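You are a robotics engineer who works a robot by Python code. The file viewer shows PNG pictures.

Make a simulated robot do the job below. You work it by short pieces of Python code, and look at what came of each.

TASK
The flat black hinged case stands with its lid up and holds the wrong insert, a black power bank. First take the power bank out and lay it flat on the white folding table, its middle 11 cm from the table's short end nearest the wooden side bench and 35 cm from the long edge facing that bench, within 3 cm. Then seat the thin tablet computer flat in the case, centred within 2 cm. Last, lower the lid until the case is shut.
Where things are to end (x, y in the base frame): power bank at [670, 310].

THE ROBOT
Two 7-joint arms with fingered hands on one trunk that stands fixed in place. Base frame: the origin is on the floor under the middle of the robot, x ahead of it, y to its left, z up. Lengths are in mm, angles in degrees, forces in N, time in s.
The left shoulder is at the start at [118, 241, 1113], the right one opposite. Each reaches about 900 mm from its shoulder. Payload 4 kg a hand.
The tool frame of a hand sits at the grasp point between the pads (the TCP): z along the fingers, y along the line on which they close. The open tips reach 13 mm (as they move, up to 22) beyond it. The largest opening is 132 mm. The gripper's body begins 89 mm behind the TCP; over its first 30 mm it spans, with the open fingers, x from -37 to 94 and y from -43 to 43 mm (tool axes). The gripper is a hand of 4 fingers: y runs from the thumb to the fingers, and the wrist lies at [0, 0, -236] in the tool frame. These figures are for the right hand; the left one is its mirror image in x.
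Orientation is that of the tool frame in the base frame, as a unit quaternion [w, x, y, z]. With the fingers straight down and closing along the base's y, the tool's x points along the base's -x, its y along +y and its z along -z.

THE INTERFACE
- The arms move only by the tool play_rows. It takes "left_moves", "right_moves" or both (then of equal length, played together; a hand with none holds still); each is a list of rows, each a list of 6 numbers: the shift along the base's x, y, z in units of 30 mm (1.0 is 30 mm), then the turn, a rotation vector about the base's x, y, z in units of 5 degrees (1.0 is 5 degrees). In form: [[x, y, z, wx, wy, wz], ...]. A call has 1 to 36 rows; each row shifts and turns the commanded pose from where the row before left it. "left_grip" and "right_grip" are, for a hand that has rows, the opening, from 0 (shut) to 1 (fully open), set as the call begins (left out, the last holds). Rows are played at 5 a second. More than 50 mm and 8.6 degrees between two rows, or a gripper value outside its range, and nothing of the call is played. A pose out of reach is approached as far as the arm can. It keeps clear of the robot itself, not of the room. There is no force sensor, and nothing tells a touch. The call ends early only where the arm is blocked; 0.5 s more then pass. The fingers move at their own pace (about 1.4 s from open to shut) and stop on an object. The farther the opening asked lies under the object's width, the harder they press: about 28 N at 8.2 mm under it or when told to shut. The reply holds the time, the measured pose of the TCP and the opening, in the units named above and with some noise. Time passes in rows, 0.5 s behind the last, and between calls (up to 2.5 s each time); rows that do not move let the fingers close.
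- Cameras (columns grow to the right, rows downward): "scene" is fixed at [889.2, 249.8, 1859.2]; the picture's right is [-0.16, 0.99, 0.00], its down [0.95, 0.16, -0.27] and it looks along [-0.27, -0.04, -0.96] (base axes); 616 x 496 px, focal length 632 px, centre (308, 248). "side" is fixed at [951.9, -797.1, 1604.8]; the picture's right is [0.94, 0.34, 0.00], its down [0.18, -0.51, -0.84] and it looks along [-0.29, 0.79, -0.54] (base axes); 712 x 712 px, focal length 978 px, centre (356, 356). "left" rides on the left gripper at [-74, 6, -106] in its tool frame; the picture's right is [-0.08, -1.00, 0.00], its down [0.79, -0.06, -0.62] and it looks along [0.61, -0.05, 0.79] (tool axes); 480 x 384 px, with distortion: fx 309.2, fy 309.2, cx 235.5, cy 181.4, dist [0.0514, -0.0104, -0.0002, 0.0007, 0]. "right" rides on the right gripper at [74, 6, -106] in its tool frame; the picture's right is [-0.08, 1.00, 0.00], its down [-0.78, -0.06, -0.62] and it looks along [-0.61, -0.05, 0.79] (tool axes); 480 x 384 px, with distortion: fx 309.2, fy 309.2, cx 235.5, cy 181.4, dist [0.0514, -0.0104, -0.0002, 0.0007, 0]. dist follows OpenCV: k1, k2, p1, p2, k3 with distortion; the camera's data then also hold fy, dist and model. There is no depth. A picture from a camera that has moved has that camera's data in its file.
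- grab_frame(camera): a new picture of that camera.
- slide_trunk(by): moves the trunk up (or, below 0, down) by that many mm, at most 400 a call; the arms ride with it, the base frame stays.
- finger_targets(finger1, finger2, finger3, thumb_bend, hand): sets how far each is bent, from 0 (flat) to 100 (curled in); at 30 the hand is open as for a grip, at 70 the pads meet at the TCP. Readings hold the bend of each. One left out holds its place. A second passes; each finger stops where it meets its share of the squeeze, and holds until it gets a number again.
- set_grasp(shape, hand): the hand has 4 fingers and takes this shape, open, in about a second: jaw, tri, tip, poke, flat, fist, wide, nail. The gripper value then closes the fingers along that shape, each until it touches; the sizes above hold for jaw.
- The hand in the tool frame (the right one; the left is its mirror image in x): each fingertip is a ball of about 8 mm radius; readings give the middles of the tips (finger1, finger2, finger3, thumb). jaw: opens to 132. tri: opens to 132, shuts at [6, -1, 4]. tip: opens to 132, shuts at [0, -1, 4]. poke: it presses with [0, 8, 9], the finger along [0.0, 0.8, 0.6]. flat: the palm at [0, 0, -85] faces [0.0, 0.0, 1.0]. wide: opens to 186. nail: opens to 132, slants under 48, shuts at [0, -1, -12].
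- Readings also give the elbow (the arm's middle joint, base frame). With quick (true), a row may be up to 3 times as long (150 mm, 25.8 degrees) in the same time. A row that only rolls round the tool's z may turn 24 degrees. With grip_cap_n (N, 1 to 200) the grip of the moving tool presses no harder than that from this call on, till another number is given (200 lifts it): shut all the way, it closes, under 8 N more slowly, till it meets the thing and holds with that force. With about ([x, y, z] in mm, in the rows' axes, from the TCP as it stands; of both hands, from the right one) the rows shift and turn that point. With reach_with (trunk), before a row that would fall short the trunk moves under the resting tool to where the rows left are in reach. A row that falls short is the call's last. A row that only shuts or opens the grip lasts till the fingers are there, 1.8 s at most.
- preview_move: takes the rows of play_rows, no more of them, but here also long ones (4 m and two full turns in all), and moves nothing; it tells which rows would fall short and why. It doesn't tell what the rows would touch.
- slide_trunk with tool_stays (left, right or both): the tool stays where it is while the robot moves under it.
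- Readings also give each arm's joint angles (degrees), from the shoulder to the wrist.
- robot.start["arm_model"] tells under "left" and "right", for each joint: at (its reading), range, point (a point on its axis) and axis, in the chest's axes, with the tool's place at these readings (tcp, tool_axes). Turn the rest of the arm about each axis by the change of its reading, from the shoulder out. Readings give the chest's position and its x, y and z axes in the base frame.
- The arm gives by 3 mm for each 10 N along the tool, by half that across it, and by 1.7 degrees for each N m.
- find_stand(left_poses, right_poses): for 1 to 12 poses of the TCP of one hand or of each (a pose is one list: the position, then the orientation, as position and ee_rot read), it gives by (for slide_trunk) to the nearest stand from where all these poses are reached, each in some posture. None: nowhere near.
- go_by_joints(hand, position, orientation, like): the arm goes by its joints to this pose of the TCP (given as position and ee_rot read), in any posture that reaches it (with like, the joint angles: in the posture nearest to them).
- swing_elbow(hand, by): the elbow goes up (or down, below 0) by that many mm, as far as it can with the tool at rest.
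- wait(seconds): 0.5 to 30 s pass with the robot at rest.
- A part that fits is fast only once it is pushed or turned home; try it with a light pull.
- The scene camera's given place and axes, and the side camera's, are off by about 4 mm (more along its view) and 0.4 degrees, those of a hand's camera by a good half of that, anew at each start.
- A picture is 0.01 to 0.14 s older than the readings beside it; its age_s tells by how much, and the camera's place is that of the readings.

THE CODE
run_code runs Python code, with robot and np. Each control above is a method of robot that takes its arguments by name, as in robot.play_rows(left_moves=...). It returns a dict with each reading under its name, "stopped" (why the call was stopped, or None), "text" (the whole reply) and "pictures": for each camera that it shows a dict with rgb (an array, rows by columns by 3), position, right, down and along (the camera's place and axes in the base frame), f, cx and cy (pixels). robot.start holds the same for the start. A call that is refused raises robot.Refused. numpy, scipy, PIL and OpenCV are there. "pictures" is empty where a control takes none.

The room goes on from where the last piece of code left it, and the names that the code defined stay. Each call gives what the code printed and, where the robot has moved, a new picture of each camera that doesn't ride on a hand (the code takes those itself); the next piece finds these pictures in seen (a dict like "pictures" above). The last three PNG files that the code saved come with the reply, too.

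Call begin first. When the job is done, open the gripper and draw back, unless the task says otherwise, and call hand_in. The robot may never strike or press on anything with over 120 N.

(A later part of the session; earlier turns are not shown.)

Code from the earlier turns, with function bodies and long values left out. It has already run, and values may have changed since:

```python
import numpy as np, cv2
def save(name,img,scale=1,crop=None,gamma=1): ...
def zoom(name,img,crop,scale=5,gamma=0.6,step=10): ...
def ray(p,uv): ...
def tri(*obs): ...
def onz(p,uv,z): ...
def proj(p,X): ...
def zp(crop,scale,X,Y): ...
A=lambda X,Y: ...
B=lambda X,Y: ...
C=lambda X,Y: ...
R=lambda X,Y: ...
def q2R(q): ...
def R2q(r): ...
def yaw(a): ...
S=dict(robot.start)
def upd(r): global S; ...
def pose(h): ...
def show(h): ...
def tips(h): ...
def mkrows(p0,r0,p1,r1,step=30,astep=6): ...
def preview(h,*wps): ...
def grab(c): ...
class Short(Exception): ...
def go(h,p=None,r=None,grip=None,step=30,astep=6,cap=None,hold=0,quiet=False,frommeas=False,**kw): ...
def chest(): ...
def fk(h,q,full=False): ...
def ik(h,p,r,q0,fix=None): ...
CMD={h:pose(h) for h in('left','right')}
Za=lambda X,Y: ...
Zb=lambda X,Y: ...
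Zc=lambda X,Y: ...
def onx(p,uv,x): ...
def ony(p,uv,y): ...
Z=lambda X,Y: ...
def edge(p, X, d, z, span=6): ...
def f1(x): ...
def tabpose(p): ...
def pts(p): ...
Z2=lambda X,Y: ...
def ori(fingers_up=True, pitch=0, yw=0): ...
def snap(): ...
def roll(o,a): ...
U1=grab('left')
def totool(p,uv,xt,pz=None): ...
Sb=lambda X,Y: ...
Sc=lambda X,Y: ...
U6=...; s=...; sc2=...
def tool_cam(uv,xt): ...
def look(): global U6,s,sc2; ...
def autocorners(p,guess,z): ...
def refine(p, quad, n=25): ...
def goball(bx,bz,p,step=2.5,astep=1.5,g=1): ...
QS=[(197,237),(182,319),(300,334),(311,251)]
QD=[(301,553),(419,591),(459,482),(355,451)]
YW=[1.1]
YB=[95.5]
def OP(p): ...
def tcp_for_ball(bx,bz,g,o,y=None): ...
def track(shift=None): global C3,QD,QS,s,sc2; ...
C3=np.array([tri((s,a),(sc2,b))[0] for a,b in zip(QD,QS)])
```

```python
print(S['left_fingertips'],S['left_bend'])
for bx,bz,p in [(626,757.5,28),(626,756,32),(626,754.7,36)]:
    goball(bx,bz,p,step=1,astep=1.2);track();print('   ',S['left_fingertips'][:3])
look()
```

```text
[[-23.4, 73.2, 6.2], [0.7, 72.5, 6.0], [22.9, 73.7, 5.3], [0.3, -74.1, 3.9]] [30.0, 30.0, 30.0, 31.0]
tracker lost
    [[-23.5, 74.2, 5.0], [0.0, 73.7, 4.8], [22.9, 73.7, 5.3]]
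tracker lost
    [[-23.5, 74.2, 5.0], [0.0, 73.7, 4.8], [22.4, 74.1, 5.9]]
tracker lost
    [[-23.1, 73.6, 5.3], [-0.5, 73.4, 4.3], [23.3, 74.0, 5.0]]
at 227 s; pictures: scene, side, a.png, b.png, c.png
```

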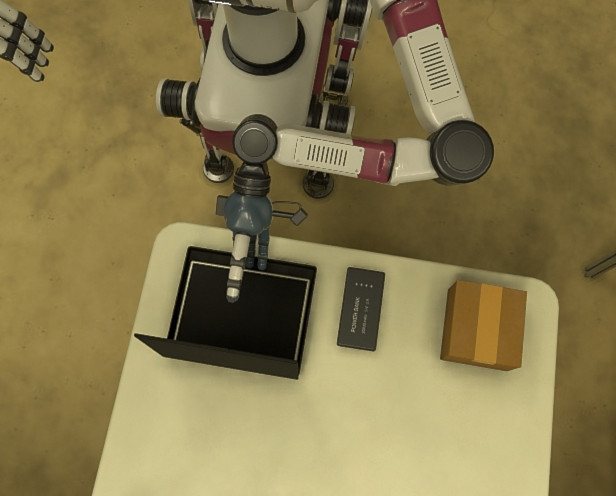

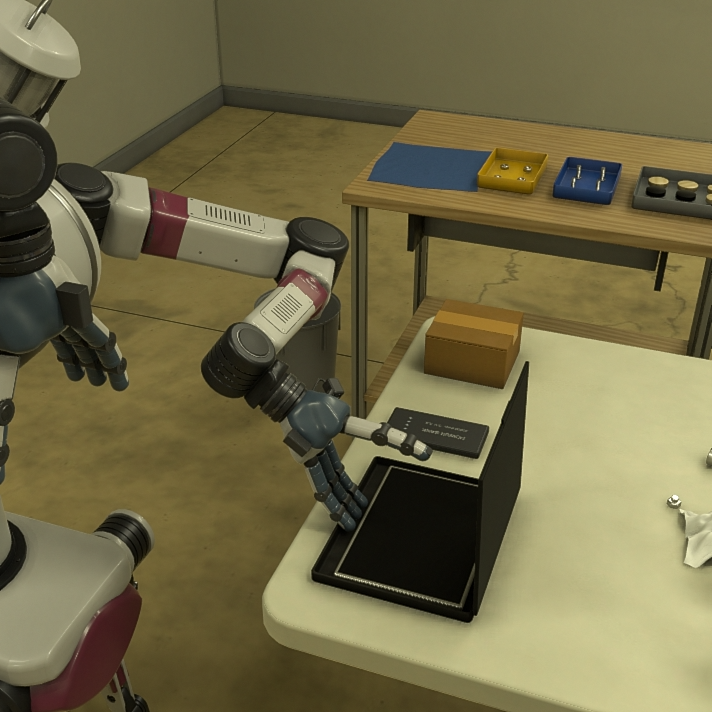

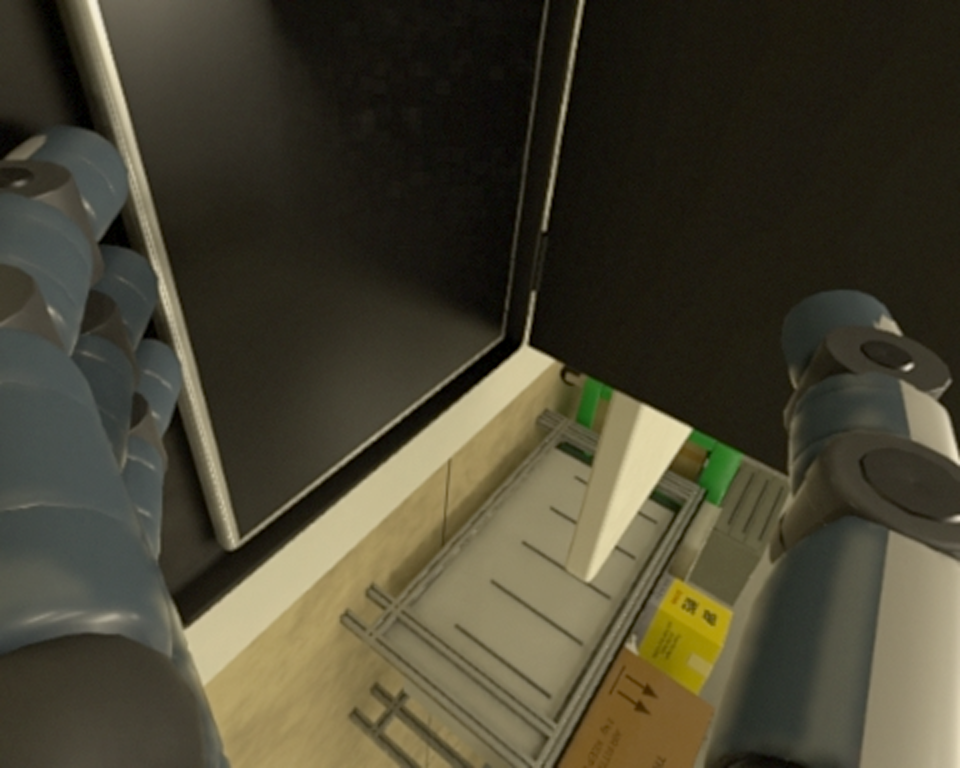

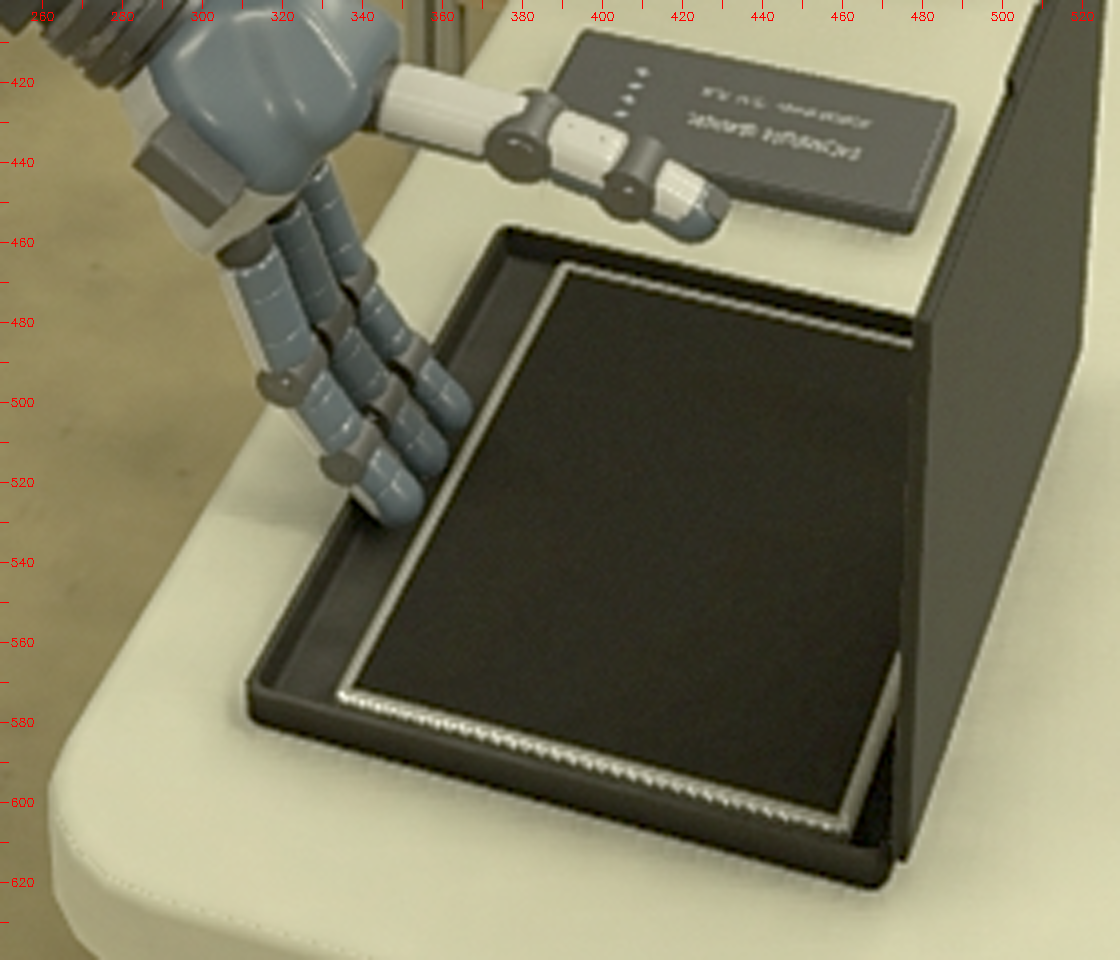

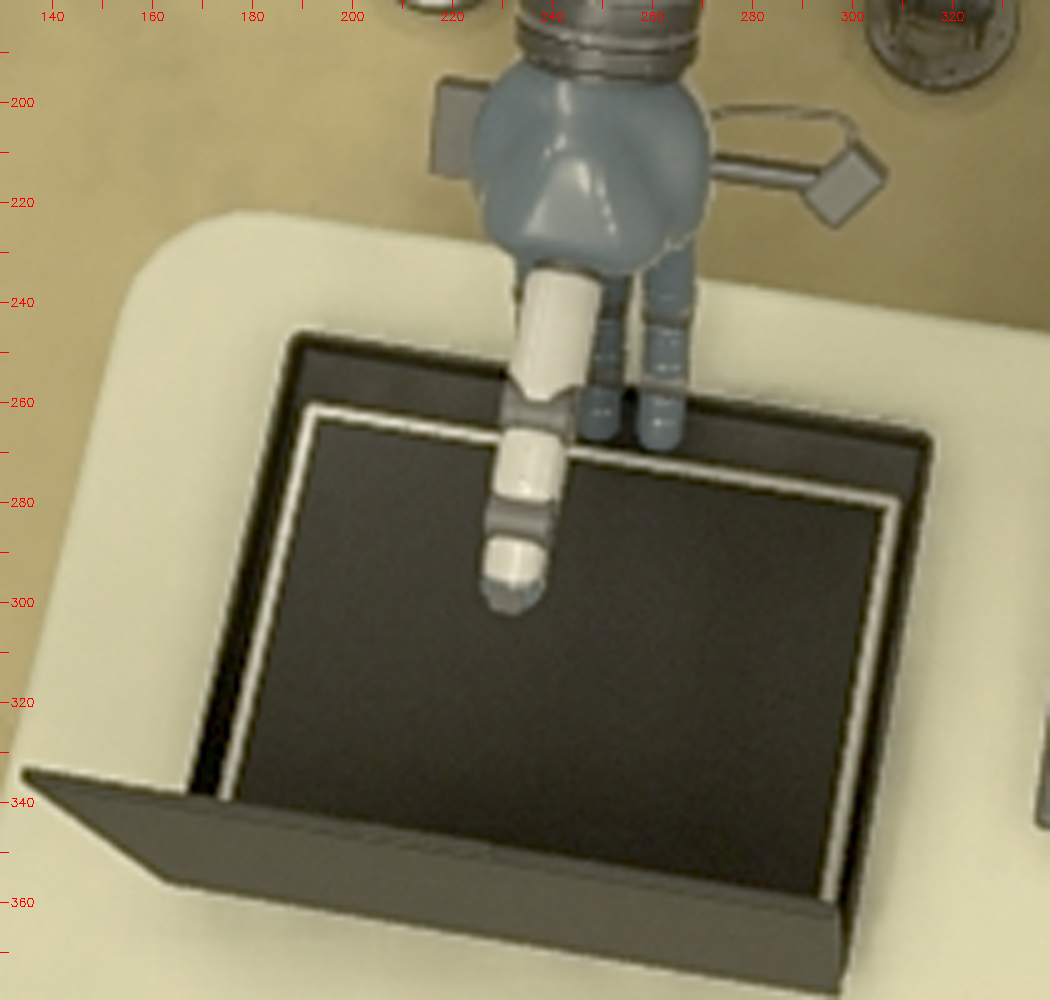

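```python
a=tri((s,Sb(351,688)),(sc2,Sc(316,417)))[0];b=tri((s,Sb(572,270)),(sc2,Sc(885,506)))[0]
print(a,b,'far right',onz(s,Sb(839,813),a[2]))
goball(624,770,36,step=3);goball(605,810,36,step=8)
V1=grab('left')
look()
```

```text
[641.   -2.4 752.9] [641.8 206.1 755.5] far right [792.7  -1.4 752.9]
at 230 s; pictures: scene, side, a.png, b.png, c.png
```

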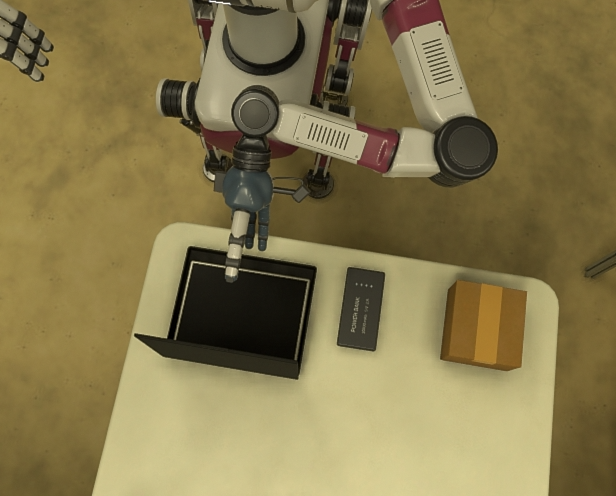

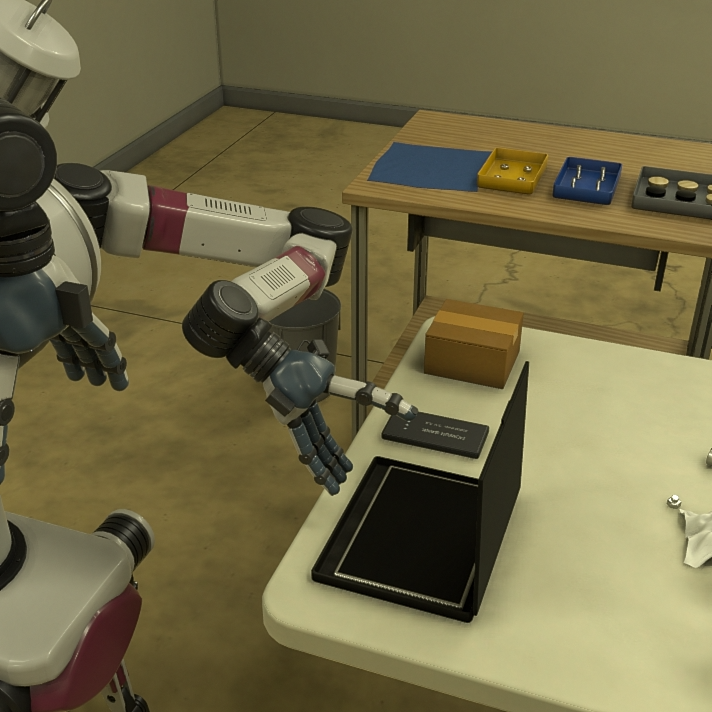

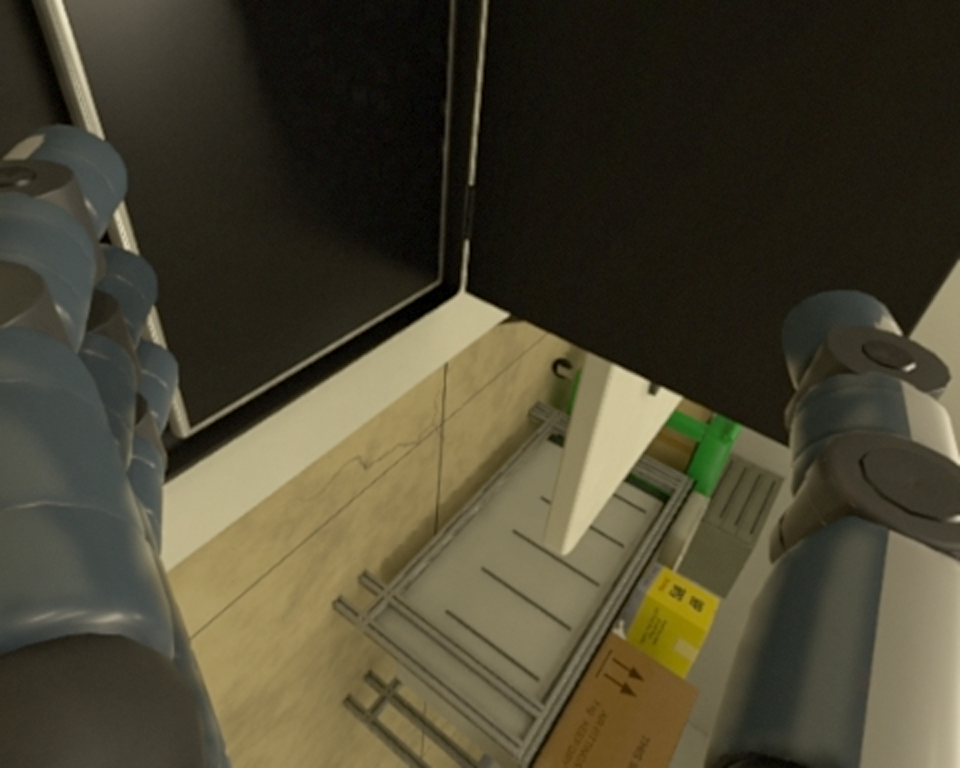

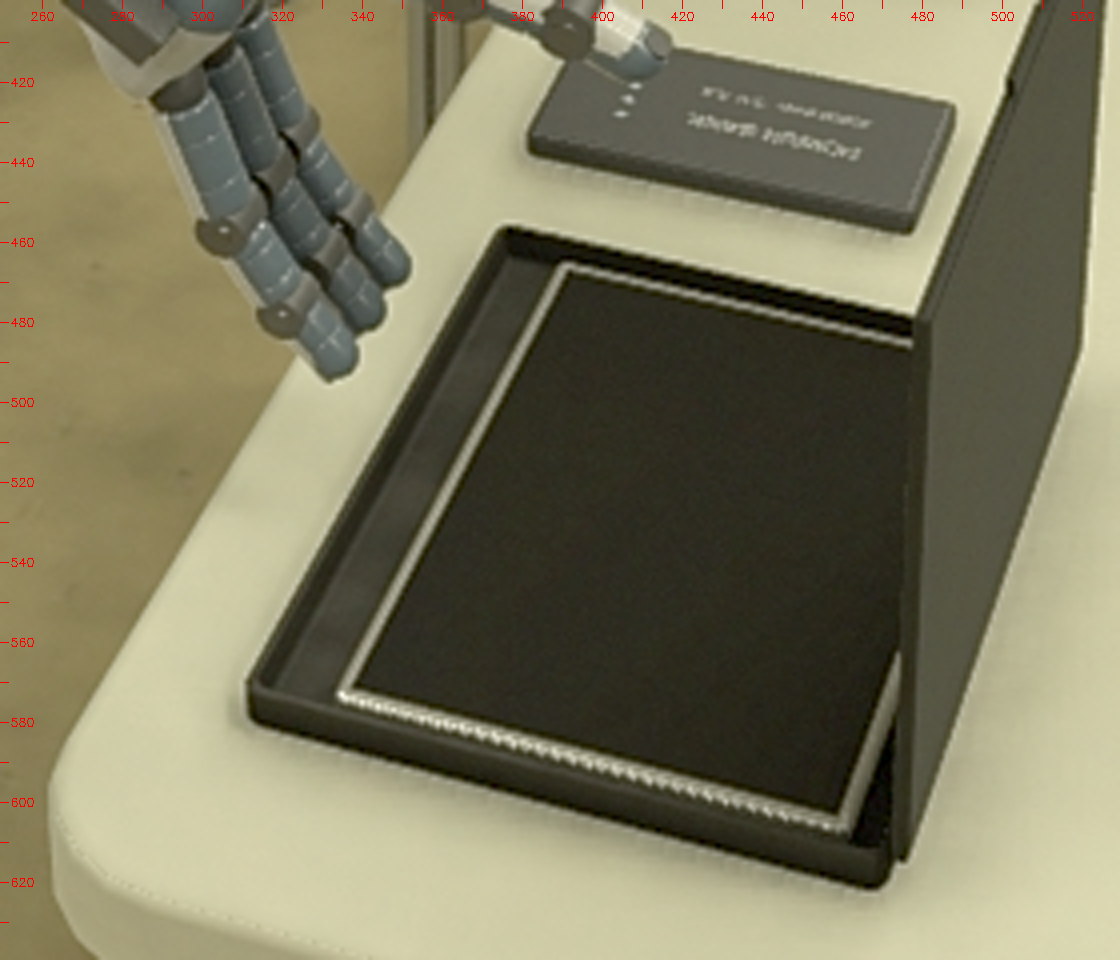

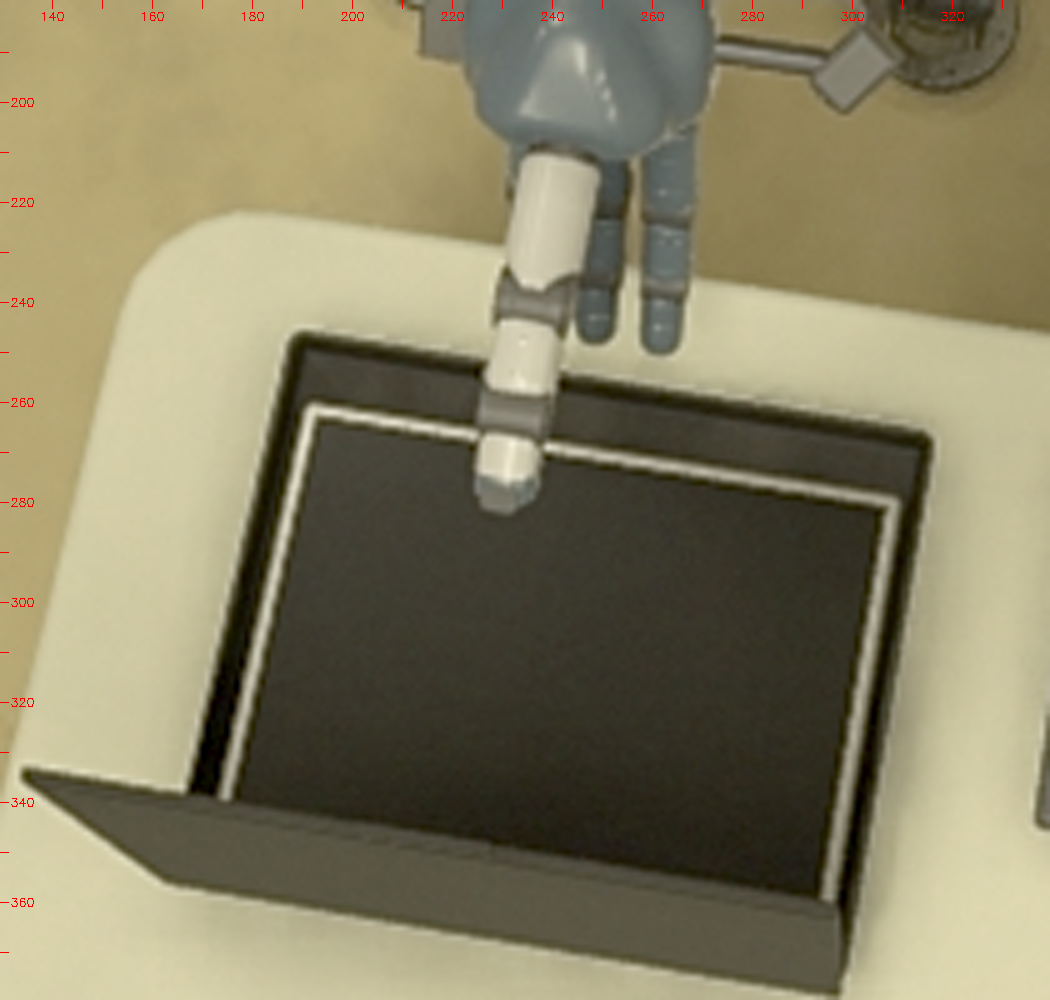

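```python
H=np.array([809.5,755.])
YW[0]=-0.2
def lidpose(a,r=176,pitch=None,y=100):
    ar=np.radians(a)
    if pitch is None: pitch=np.interp(a,[10,30,60,87],[18,30,48,64])
    o=OP(pitch)
    c=H+r*np.array([-np.cos(ar),np.sin(ar)])+2*np.array([np.sin(ar),np.cos(ar)])
    off=o.apply([0,0,4.5])
    return np.array([c[0]-off[0],y,c[1]-off[2]])+np.array([1.5,0,-1]),o
wps=[([690,100,940],OP(45)),([700,100,1010],OP(60)),([795,100,1010],OP(64))]+[lidpose(a) for a in (87,75,60,45,30,20,12)]
for w in wps: print(np.round(w[0]))
preview('left',*wps)
go('left',[680,100,930],OP(45),step=20,grip=0.4)
go('left',[700,100,1005],OP(60),step=20,hold=1)
show('left');print(tips('left'))
V2=grab('left');save('a.png',V2['rgb'],2,gamma=0.6)
```

```text
[690 100 940]
[ 700  100 1010]
[ 795  100 1010]
[802. 100. 934.]
[765. 100. 928.]
[722. 100. 911.]
[684. 100. 883.]
[656. 100. 846.]
[642. 100. 818.]
[635. 100. 794.]
every row is in reach
left fingertips at the last pose, as now bent (base frame): [[617.0, 123.0, 722.0], [616.0, 100.0, 722.0], [615.0, 77.0, 722.0], [663.0, 100.0, 864.0]]
left t 230.9 at [676.1 101.6 931.1] err [-3.9  1.6  1.1] rot err [ 0.1  0.1 -0.1] gap 70.9
left t 232.5 at [ 697.8  101.6 1006.2] err [-2.2  1.6  1.2] rot err [-0.  -0.1  0. ] gap 53.3
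left t 232.5 pos [ 697.8  101.6 1006.2] q [0.183, -0.682, 0.684, -0.184] gap 53.3 bend [54.0, 54.0, 54.0, 54.0] 
  tips [[-23.3, 34.2, 4.2], [0.0, 34.2, 5.2], [22.5, 33.9, 5.3], [-0.1, -35.9, 2.9]] 
  j [123.1, 28.6, 108.5, 100.7, 71.2, 100.0, 67.0] elbow [473.9, 378.2, 1099.9] chest [145.0, -0.0, 1058.0]
[[ 670.4  125.   985.4]
 [ 670.8  101.7  984.6]
 [ 671.1   79.2  984.6]
 [ 730.3  101.6 1021.7]]
at 232 s; pictures: scene, side, a.png
```

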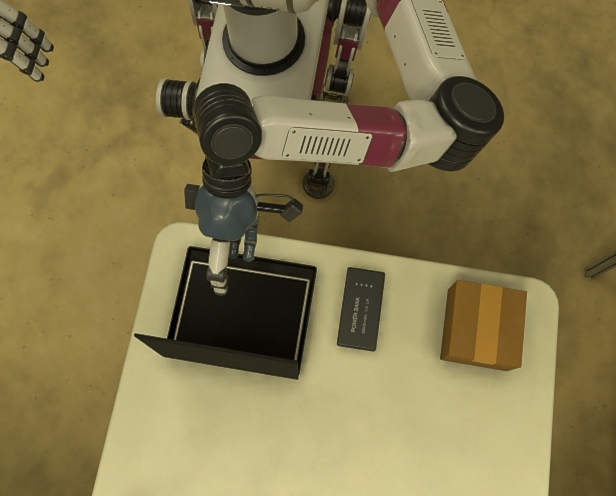

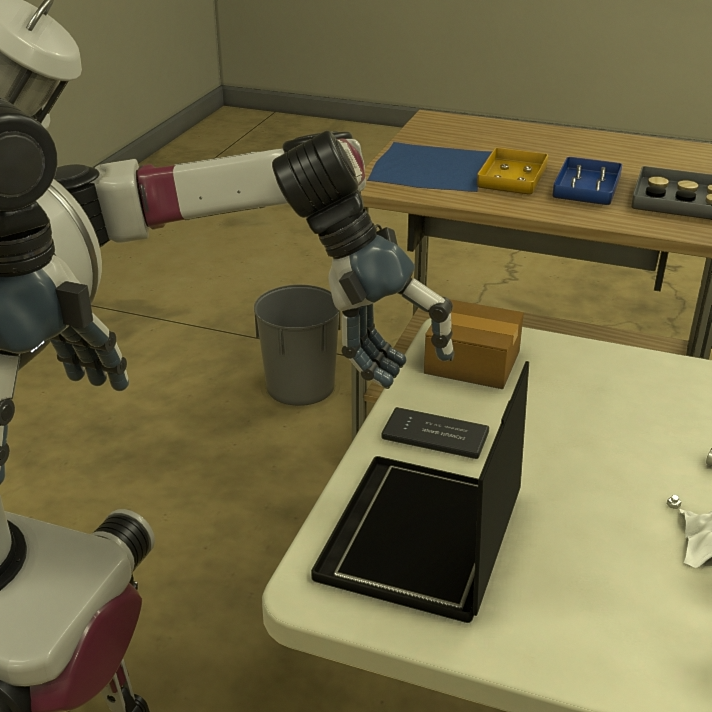

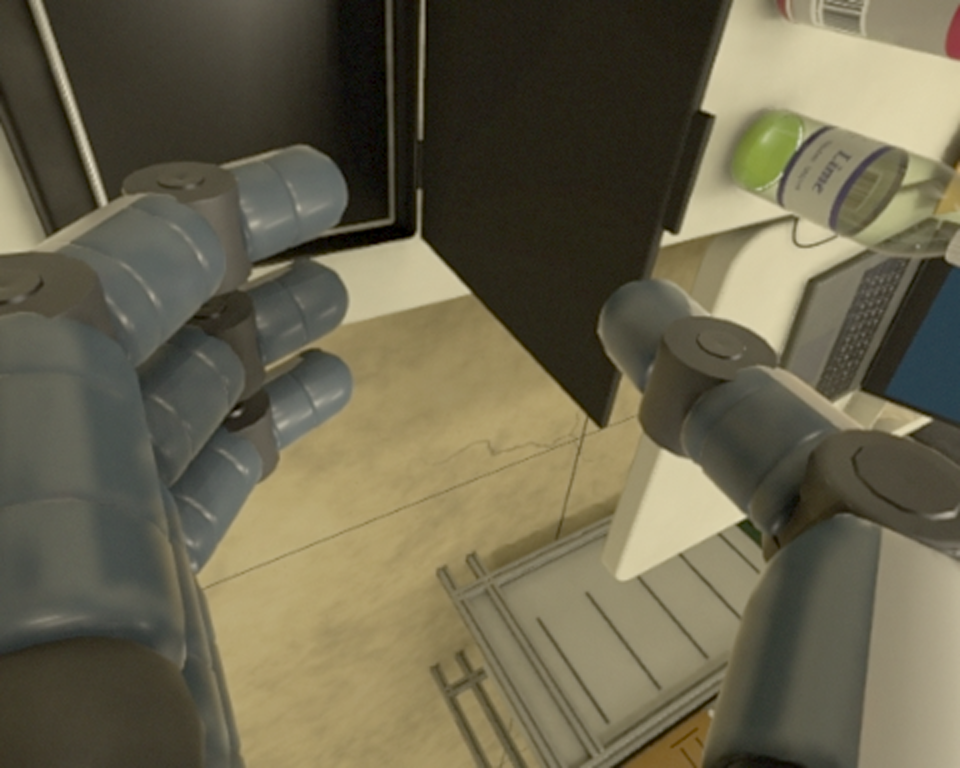

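```python
print('lid corner',tri((V2,R(604,428)),(U1,R(560,592))), 'tab',tri((V2,R(714,116)),(U1,R(589,510))),tri((V2,R(676,234)),(U1,R(584,537))))
print('tablet far screen edge',onz(V2,R(386,100),752.5),'near',onz(V2,R(70,90),752.5))
go('left',[798,99,1000],OP(64),step=15,hold=1)
print(tips('left'))
V3=grab('left');save('a.png',V3['rgb'],2,gamma=0.6)
```

```text
lid corner (array([804.4, -13.6, 958.1]), array([1.1, 1.1])) tab (array([805.2, 123.2, 964.7]), array([0.6, 0.6])) (array([802.4,  85.6, 966.3]), array([0.8, 0.8]))
tablet far screen edge [791.8  71.3 752.5] near [640.7  84.5 752.5]
left t 234.2 at [ 794.5  100.8 1001.7] err [-3.5  1.8  1.7] rot err [-0.1  0.2 -0.2] gap 53.3
[[ 765.7  124.2  983. ]
 [ 766.   100.9  982.1]
 [ 766.2   78.4  982.2]
 [ 828.1  100.7 1014.7]]
at 234 s; pictures: scene, side, a.png
```

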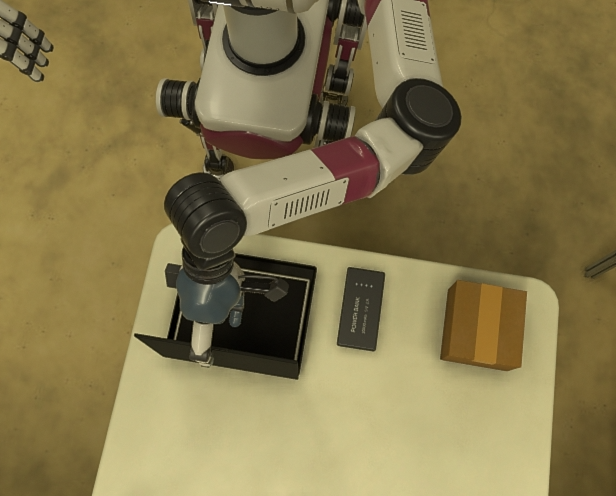

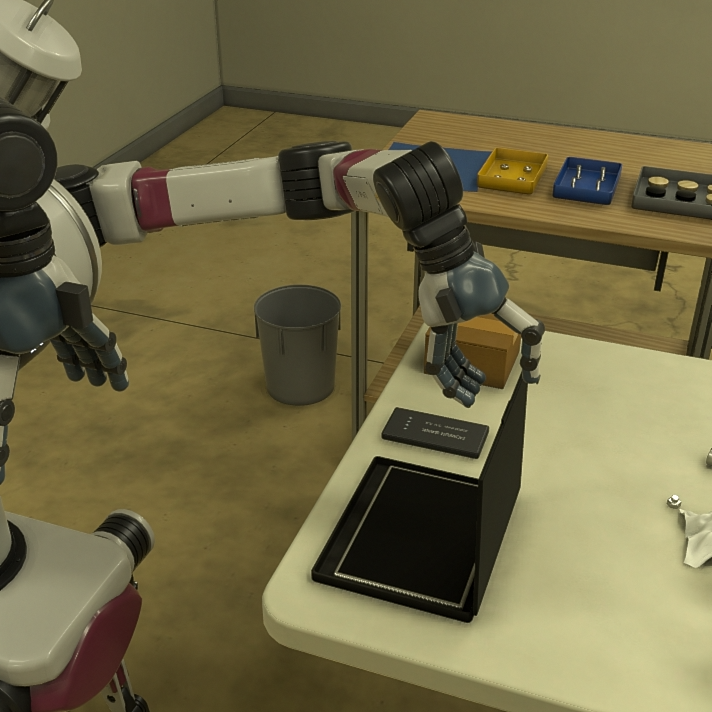

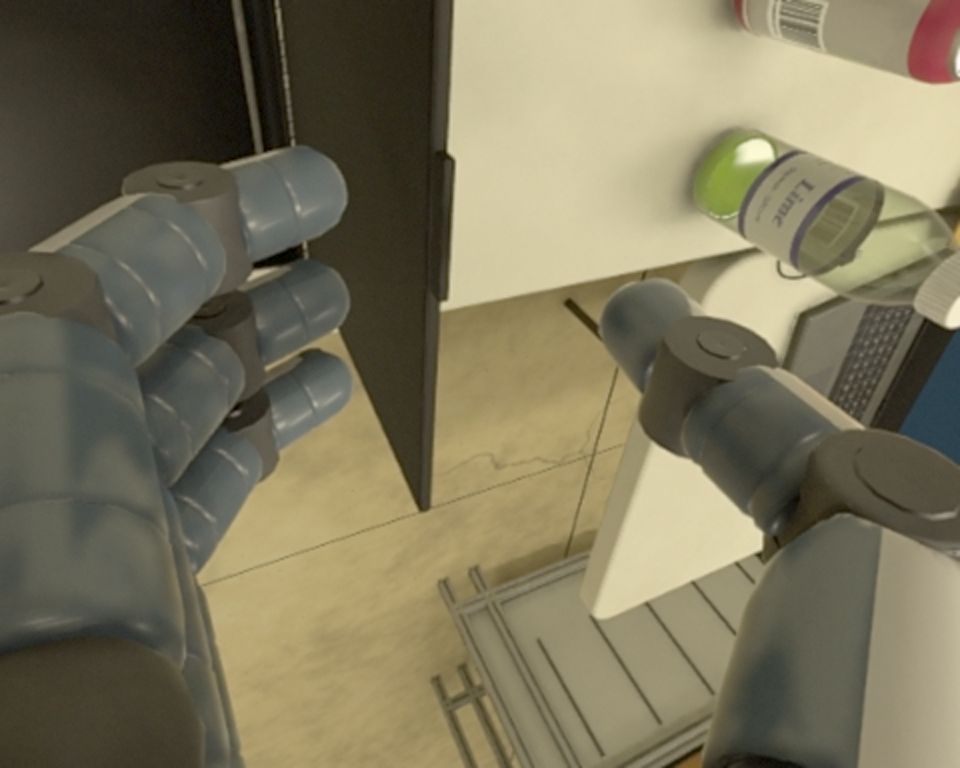

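```python
print('lid corner',tri((V2,R(604,428)),(V3,R(424,511)),(U1,R(560,592))),'tab',tri((V2,R(714,116)),(V3,R(453,160))))
p,o=lidpose(87.3,r=178,y=99)
go('left',[p[0]+1,99,965],o,step=8)
go('left',p+[1,0,0],o,step=6,hold=1)
go('left',grip=0.17,hold=2)
print(tips('left'))
def look2():
    global s,U6
    U6=grab('left');save('a.png',U6['rgb'],2,gamma=0.6)
    s=grab('side');zoom('b.png',s['rgb'],(280,330,560,640),3,gamma=0.6)
look2()
```

```text
lid corner (array([804.4, -14. , 958.3]), array([1.3, 0.5, 0.9])) tab (array([804.6, 123. , 966. ]), array([0.8, 0.8]))
left t 235.7 at [803.7 100.  967.3] err [0.1 1.  2.3] rot err [-0.2  0.1 -0.2] gap 53.3
left t 237.1 at [800.9  99.7 937.8] err [-2.7  0.7  1.9] rot err [-0.2 -0.1 -0.1] gap 53.3
left t 238.9 at [800.9  99.9 937.7] err [-2.7  0.9  1.8] rot err [-0.1  0.2 -0.2] gap 22.2
[[786.  122.9 924.3]
 [786.2 100.3 925.4]
 [786.2  77.9 925.2]
 [821.3  99.4 944.7]]
at 239 s; pictures: scene, side, a.png, b.png
```

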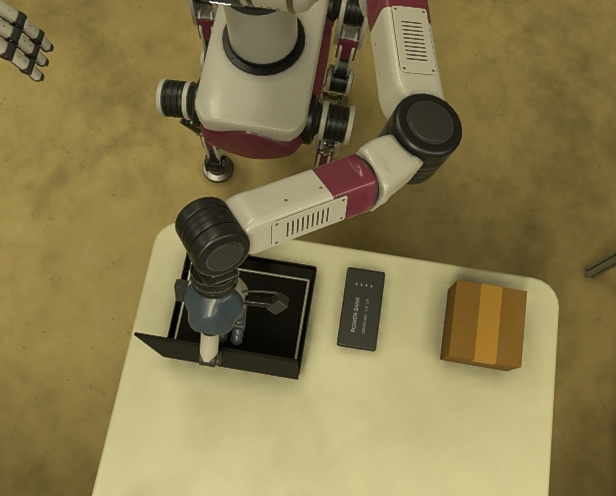

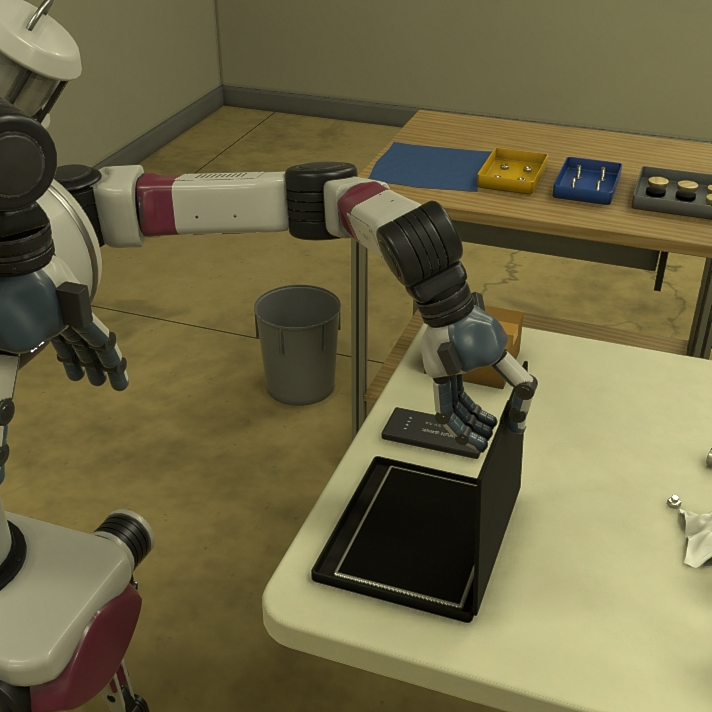

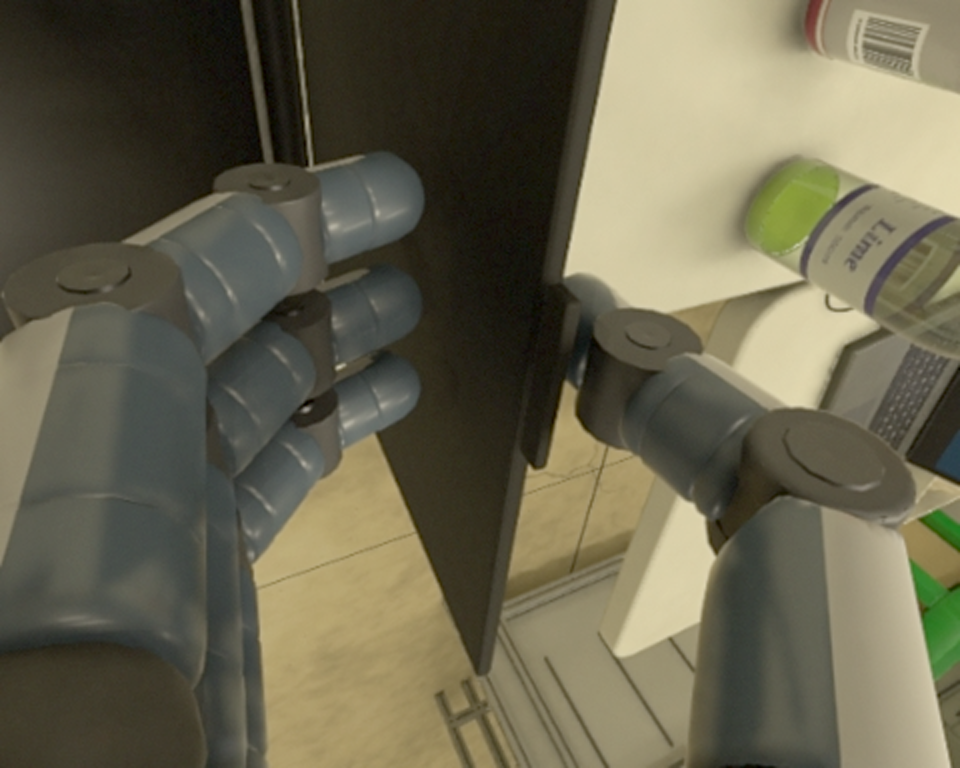

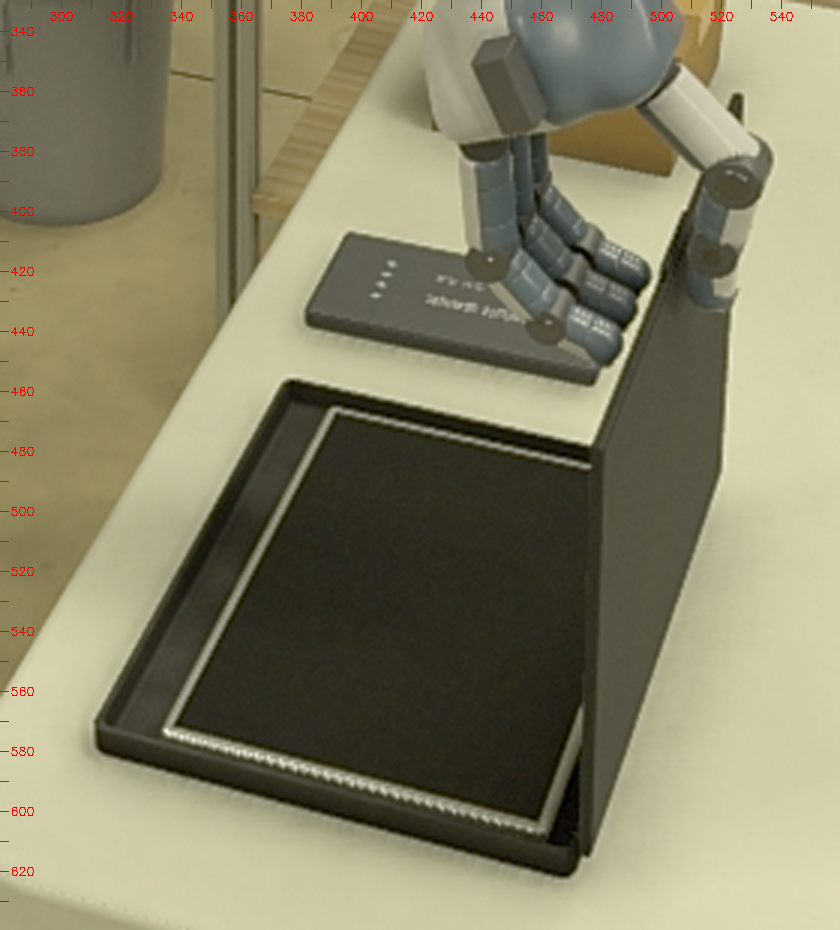

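```python
def path(h,wps,hold=1):
    p0,r0=CMD[h];rows=[]
    for p1,r1 in wps:
        rows+=mkrows(p0,r0,p1,r1,15,5);p0,r0=np.array(p1,float),r1
    rows+=[[0]*6]*hold
    assert len(rows)<=36
    res=upd(robot.play_rows(**{h+'_moves':rows}))
    if res['stopped'] or 'out of reach' in res['text'] or 'short' in res['text'] or 'block' in res['text']:
        print(res['text']);CMD[h]=pose(h);raise Short()
    CMD[h]=(p0,r0);pm,rm=pose(h)
    print('t',S['t'],'at',pm,'err',np.round(pm-p0,1),'rot err',np.round((rm*r0.inv()).as_rotvec(degrees=True),1),'gap',S[h+'_finger_gap'])
path('left',[lidpose(a,r=177,y=99) for a in np.arange(86,75,-1.5)])
path('left',[lidpose(a,r=177,y=99) for a in np.arange(74,61,-2)])
print(tips('left'))
look2()
```

```text
t 241.0 at [763.9  99.  929.1] err [-2.3  0.  -0.5] rot err [ 0.1  0.1 -0. ] gap 22.0
t 242.8 at [725.7 100.2 916. ] err [-1.   1.2  1.4] rot err [ 0.2  0.  -0.1] gap 22.0
[[714.7 123.2 899.2]
 [714.7 100.6 900.3]
 [714.7  78.2 900.1]
 [743.6  99.7 928. ]]
at 243 s; pictures: scene, side, a.png, b.png
```

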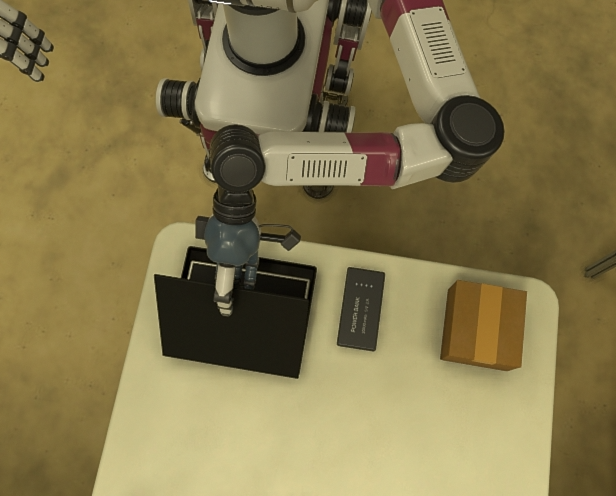

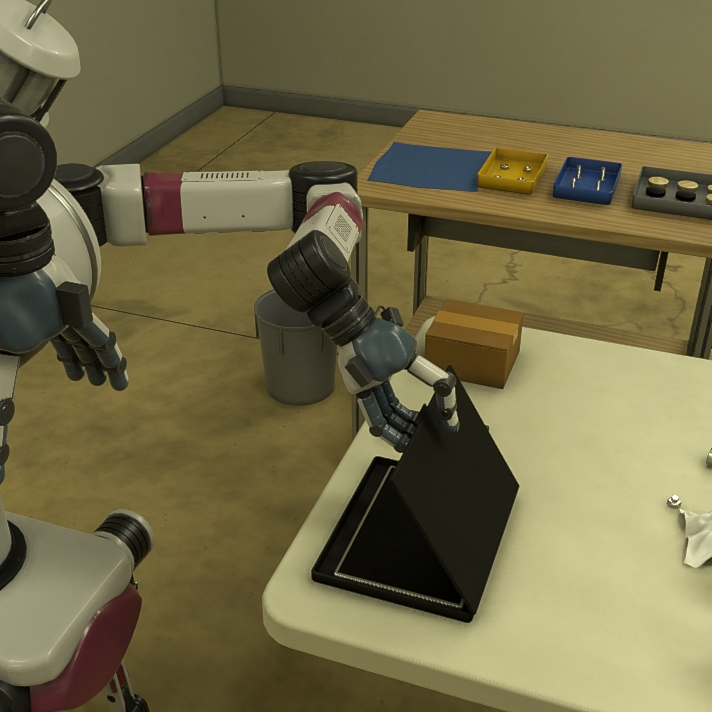

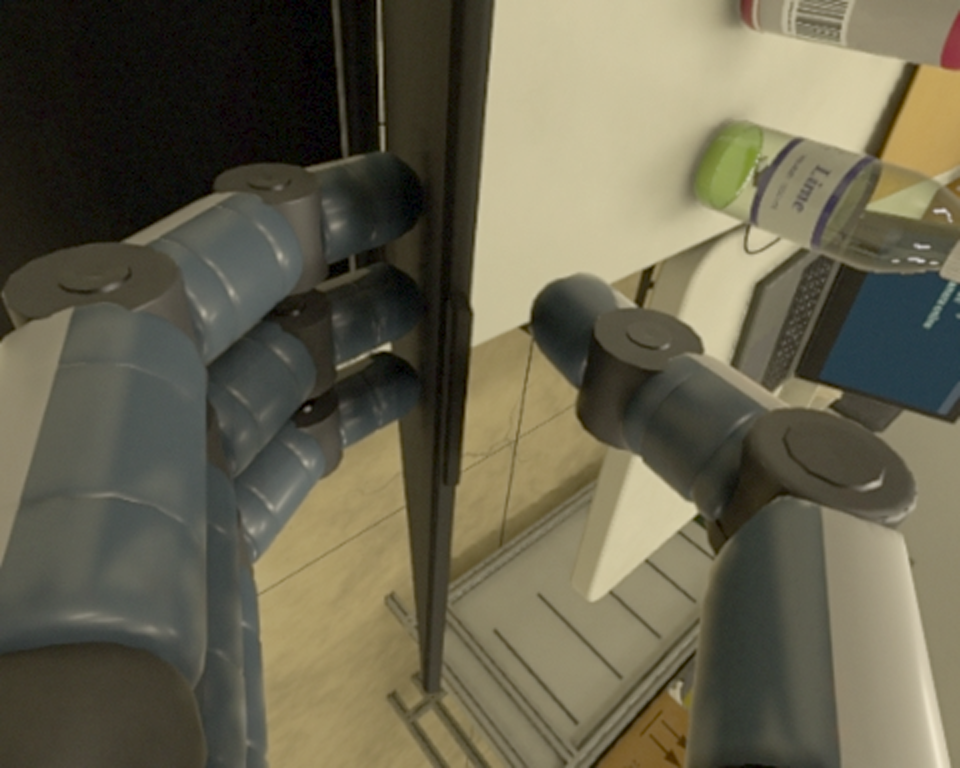

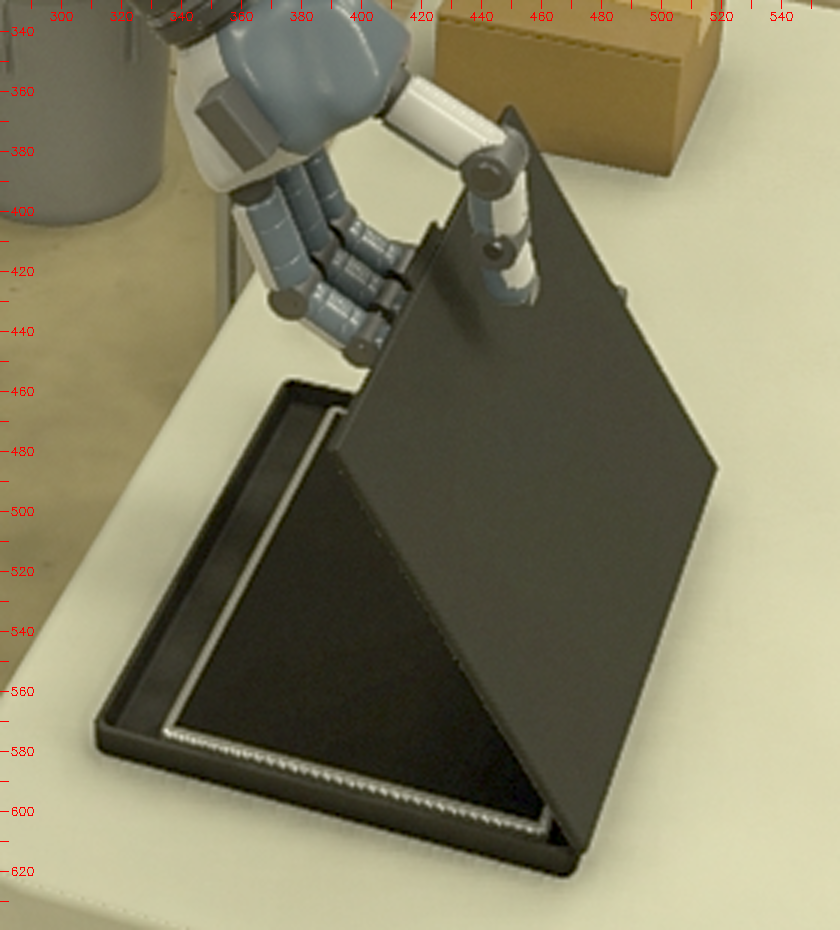

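```python
path('left',[lidpose(a,r=179,y=99.5) for a in np.arange(60,39,-2)])
path('left',[lidpose(a,r=182,y=100) for a in np.arange(38,19,-2)])
print(tips('left'))
look2()
```

```text
t 245.5 at [668.9 101.5 875. ] err [-2.6  2.   1.8] rot err [ 0.1 -0.1 -0.2] gap 22.0
t 247.9 at [633.3 101.3 822.8] err [-3.2  1.3  2.8] rot err [ 0.1 -0.2 -0. ] gap 22.0
[[631.6 123.7 801.8]
 [630.1 101.7 803.9]
 [630.2  79.3 803.8]
 [644.3 100.8 841.3]]
at 248 s; pictures: scene, side, a.png, b.png
```

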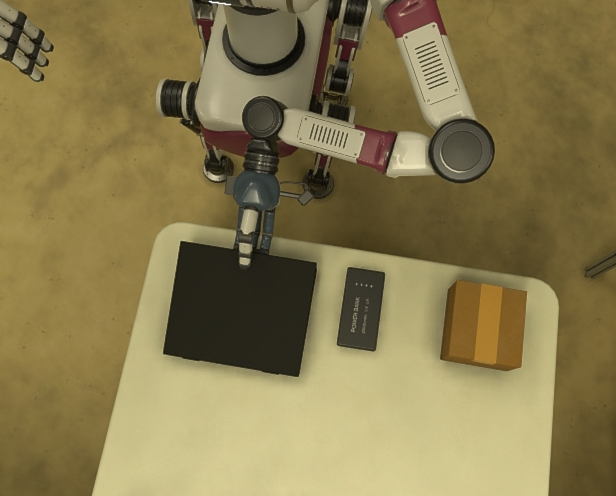

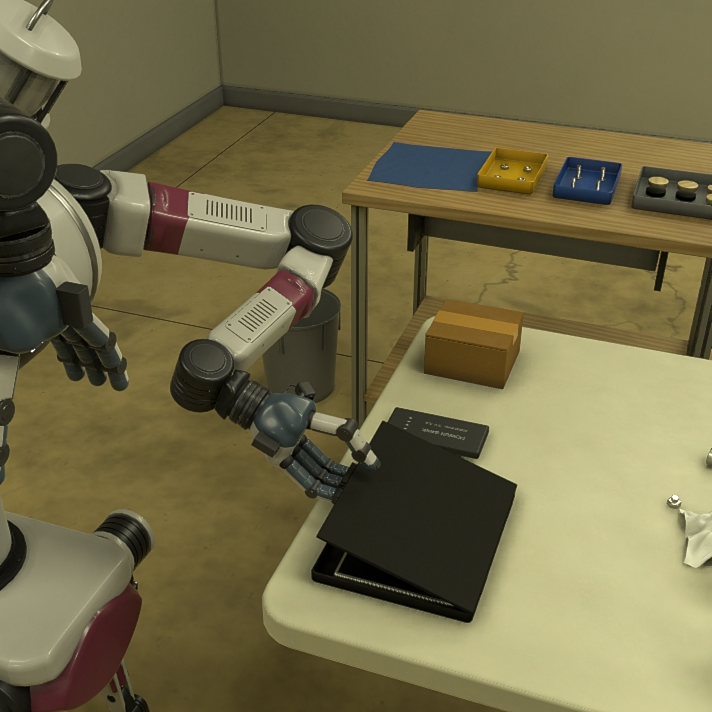

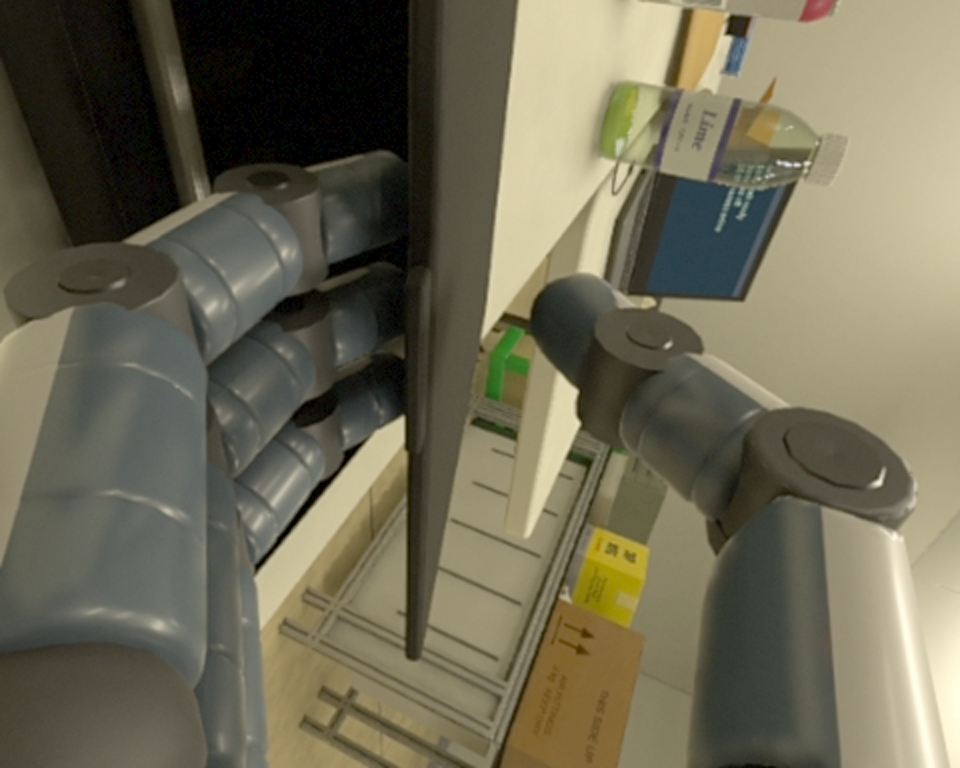

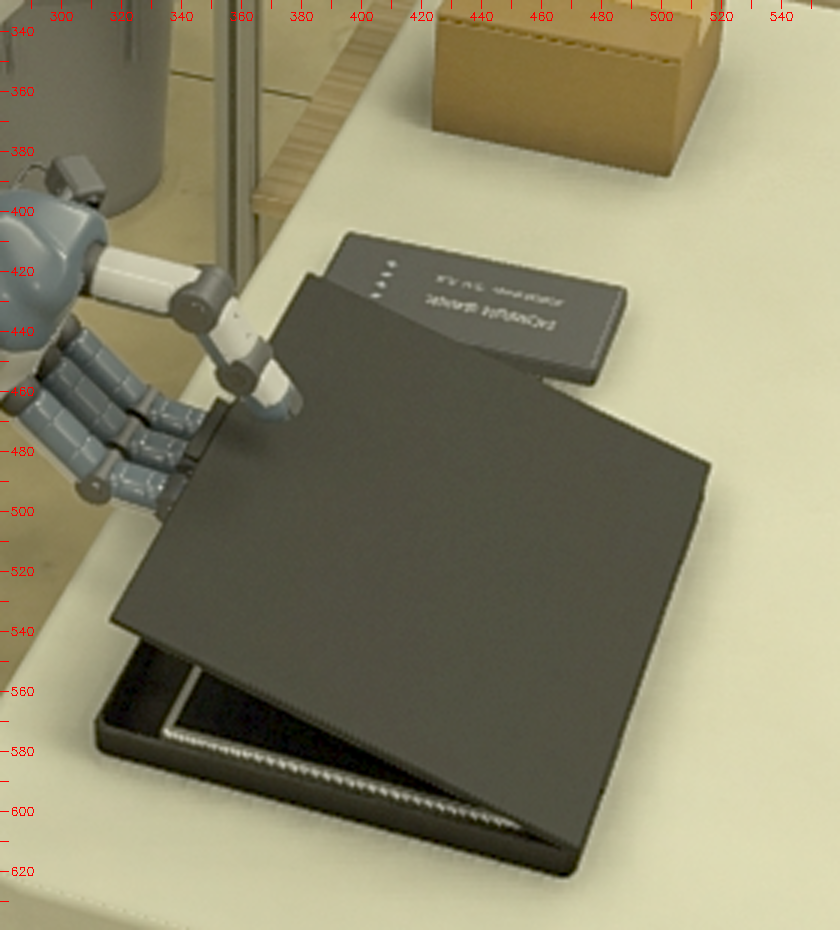

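```python
YB[0]=99.5
O24=OP(24)
for g,bx,bz in [(0.27,629,798),(0.37,628,794),(0.47,627,790),(0.57,626,786),(0.66,625,782),(0.74,624,779),(0.82,623,776)]:
    go('left',tcp_for_ball(bx,bz,g,O24),O24,step=3,quiet=True)
    go('left',grip=g,hold=1,quiet=True);print(g,np.round(tips('left')[:3].mean(0),1))
look2()
```

```text
0.27 [630.4 100.  798.5]
0.37 [627.5 100.2 794.6]
0.47 [627.3 100.  790.3]
0.57 [626.9  99.  787.8]
0.66 [624.9  99.  783.4]
0.74 [622.9 100.7 779.3]
0.82 [623.5 100.2 776.8]
at 259 s; pictures: scene, side, a.png, b.png
```

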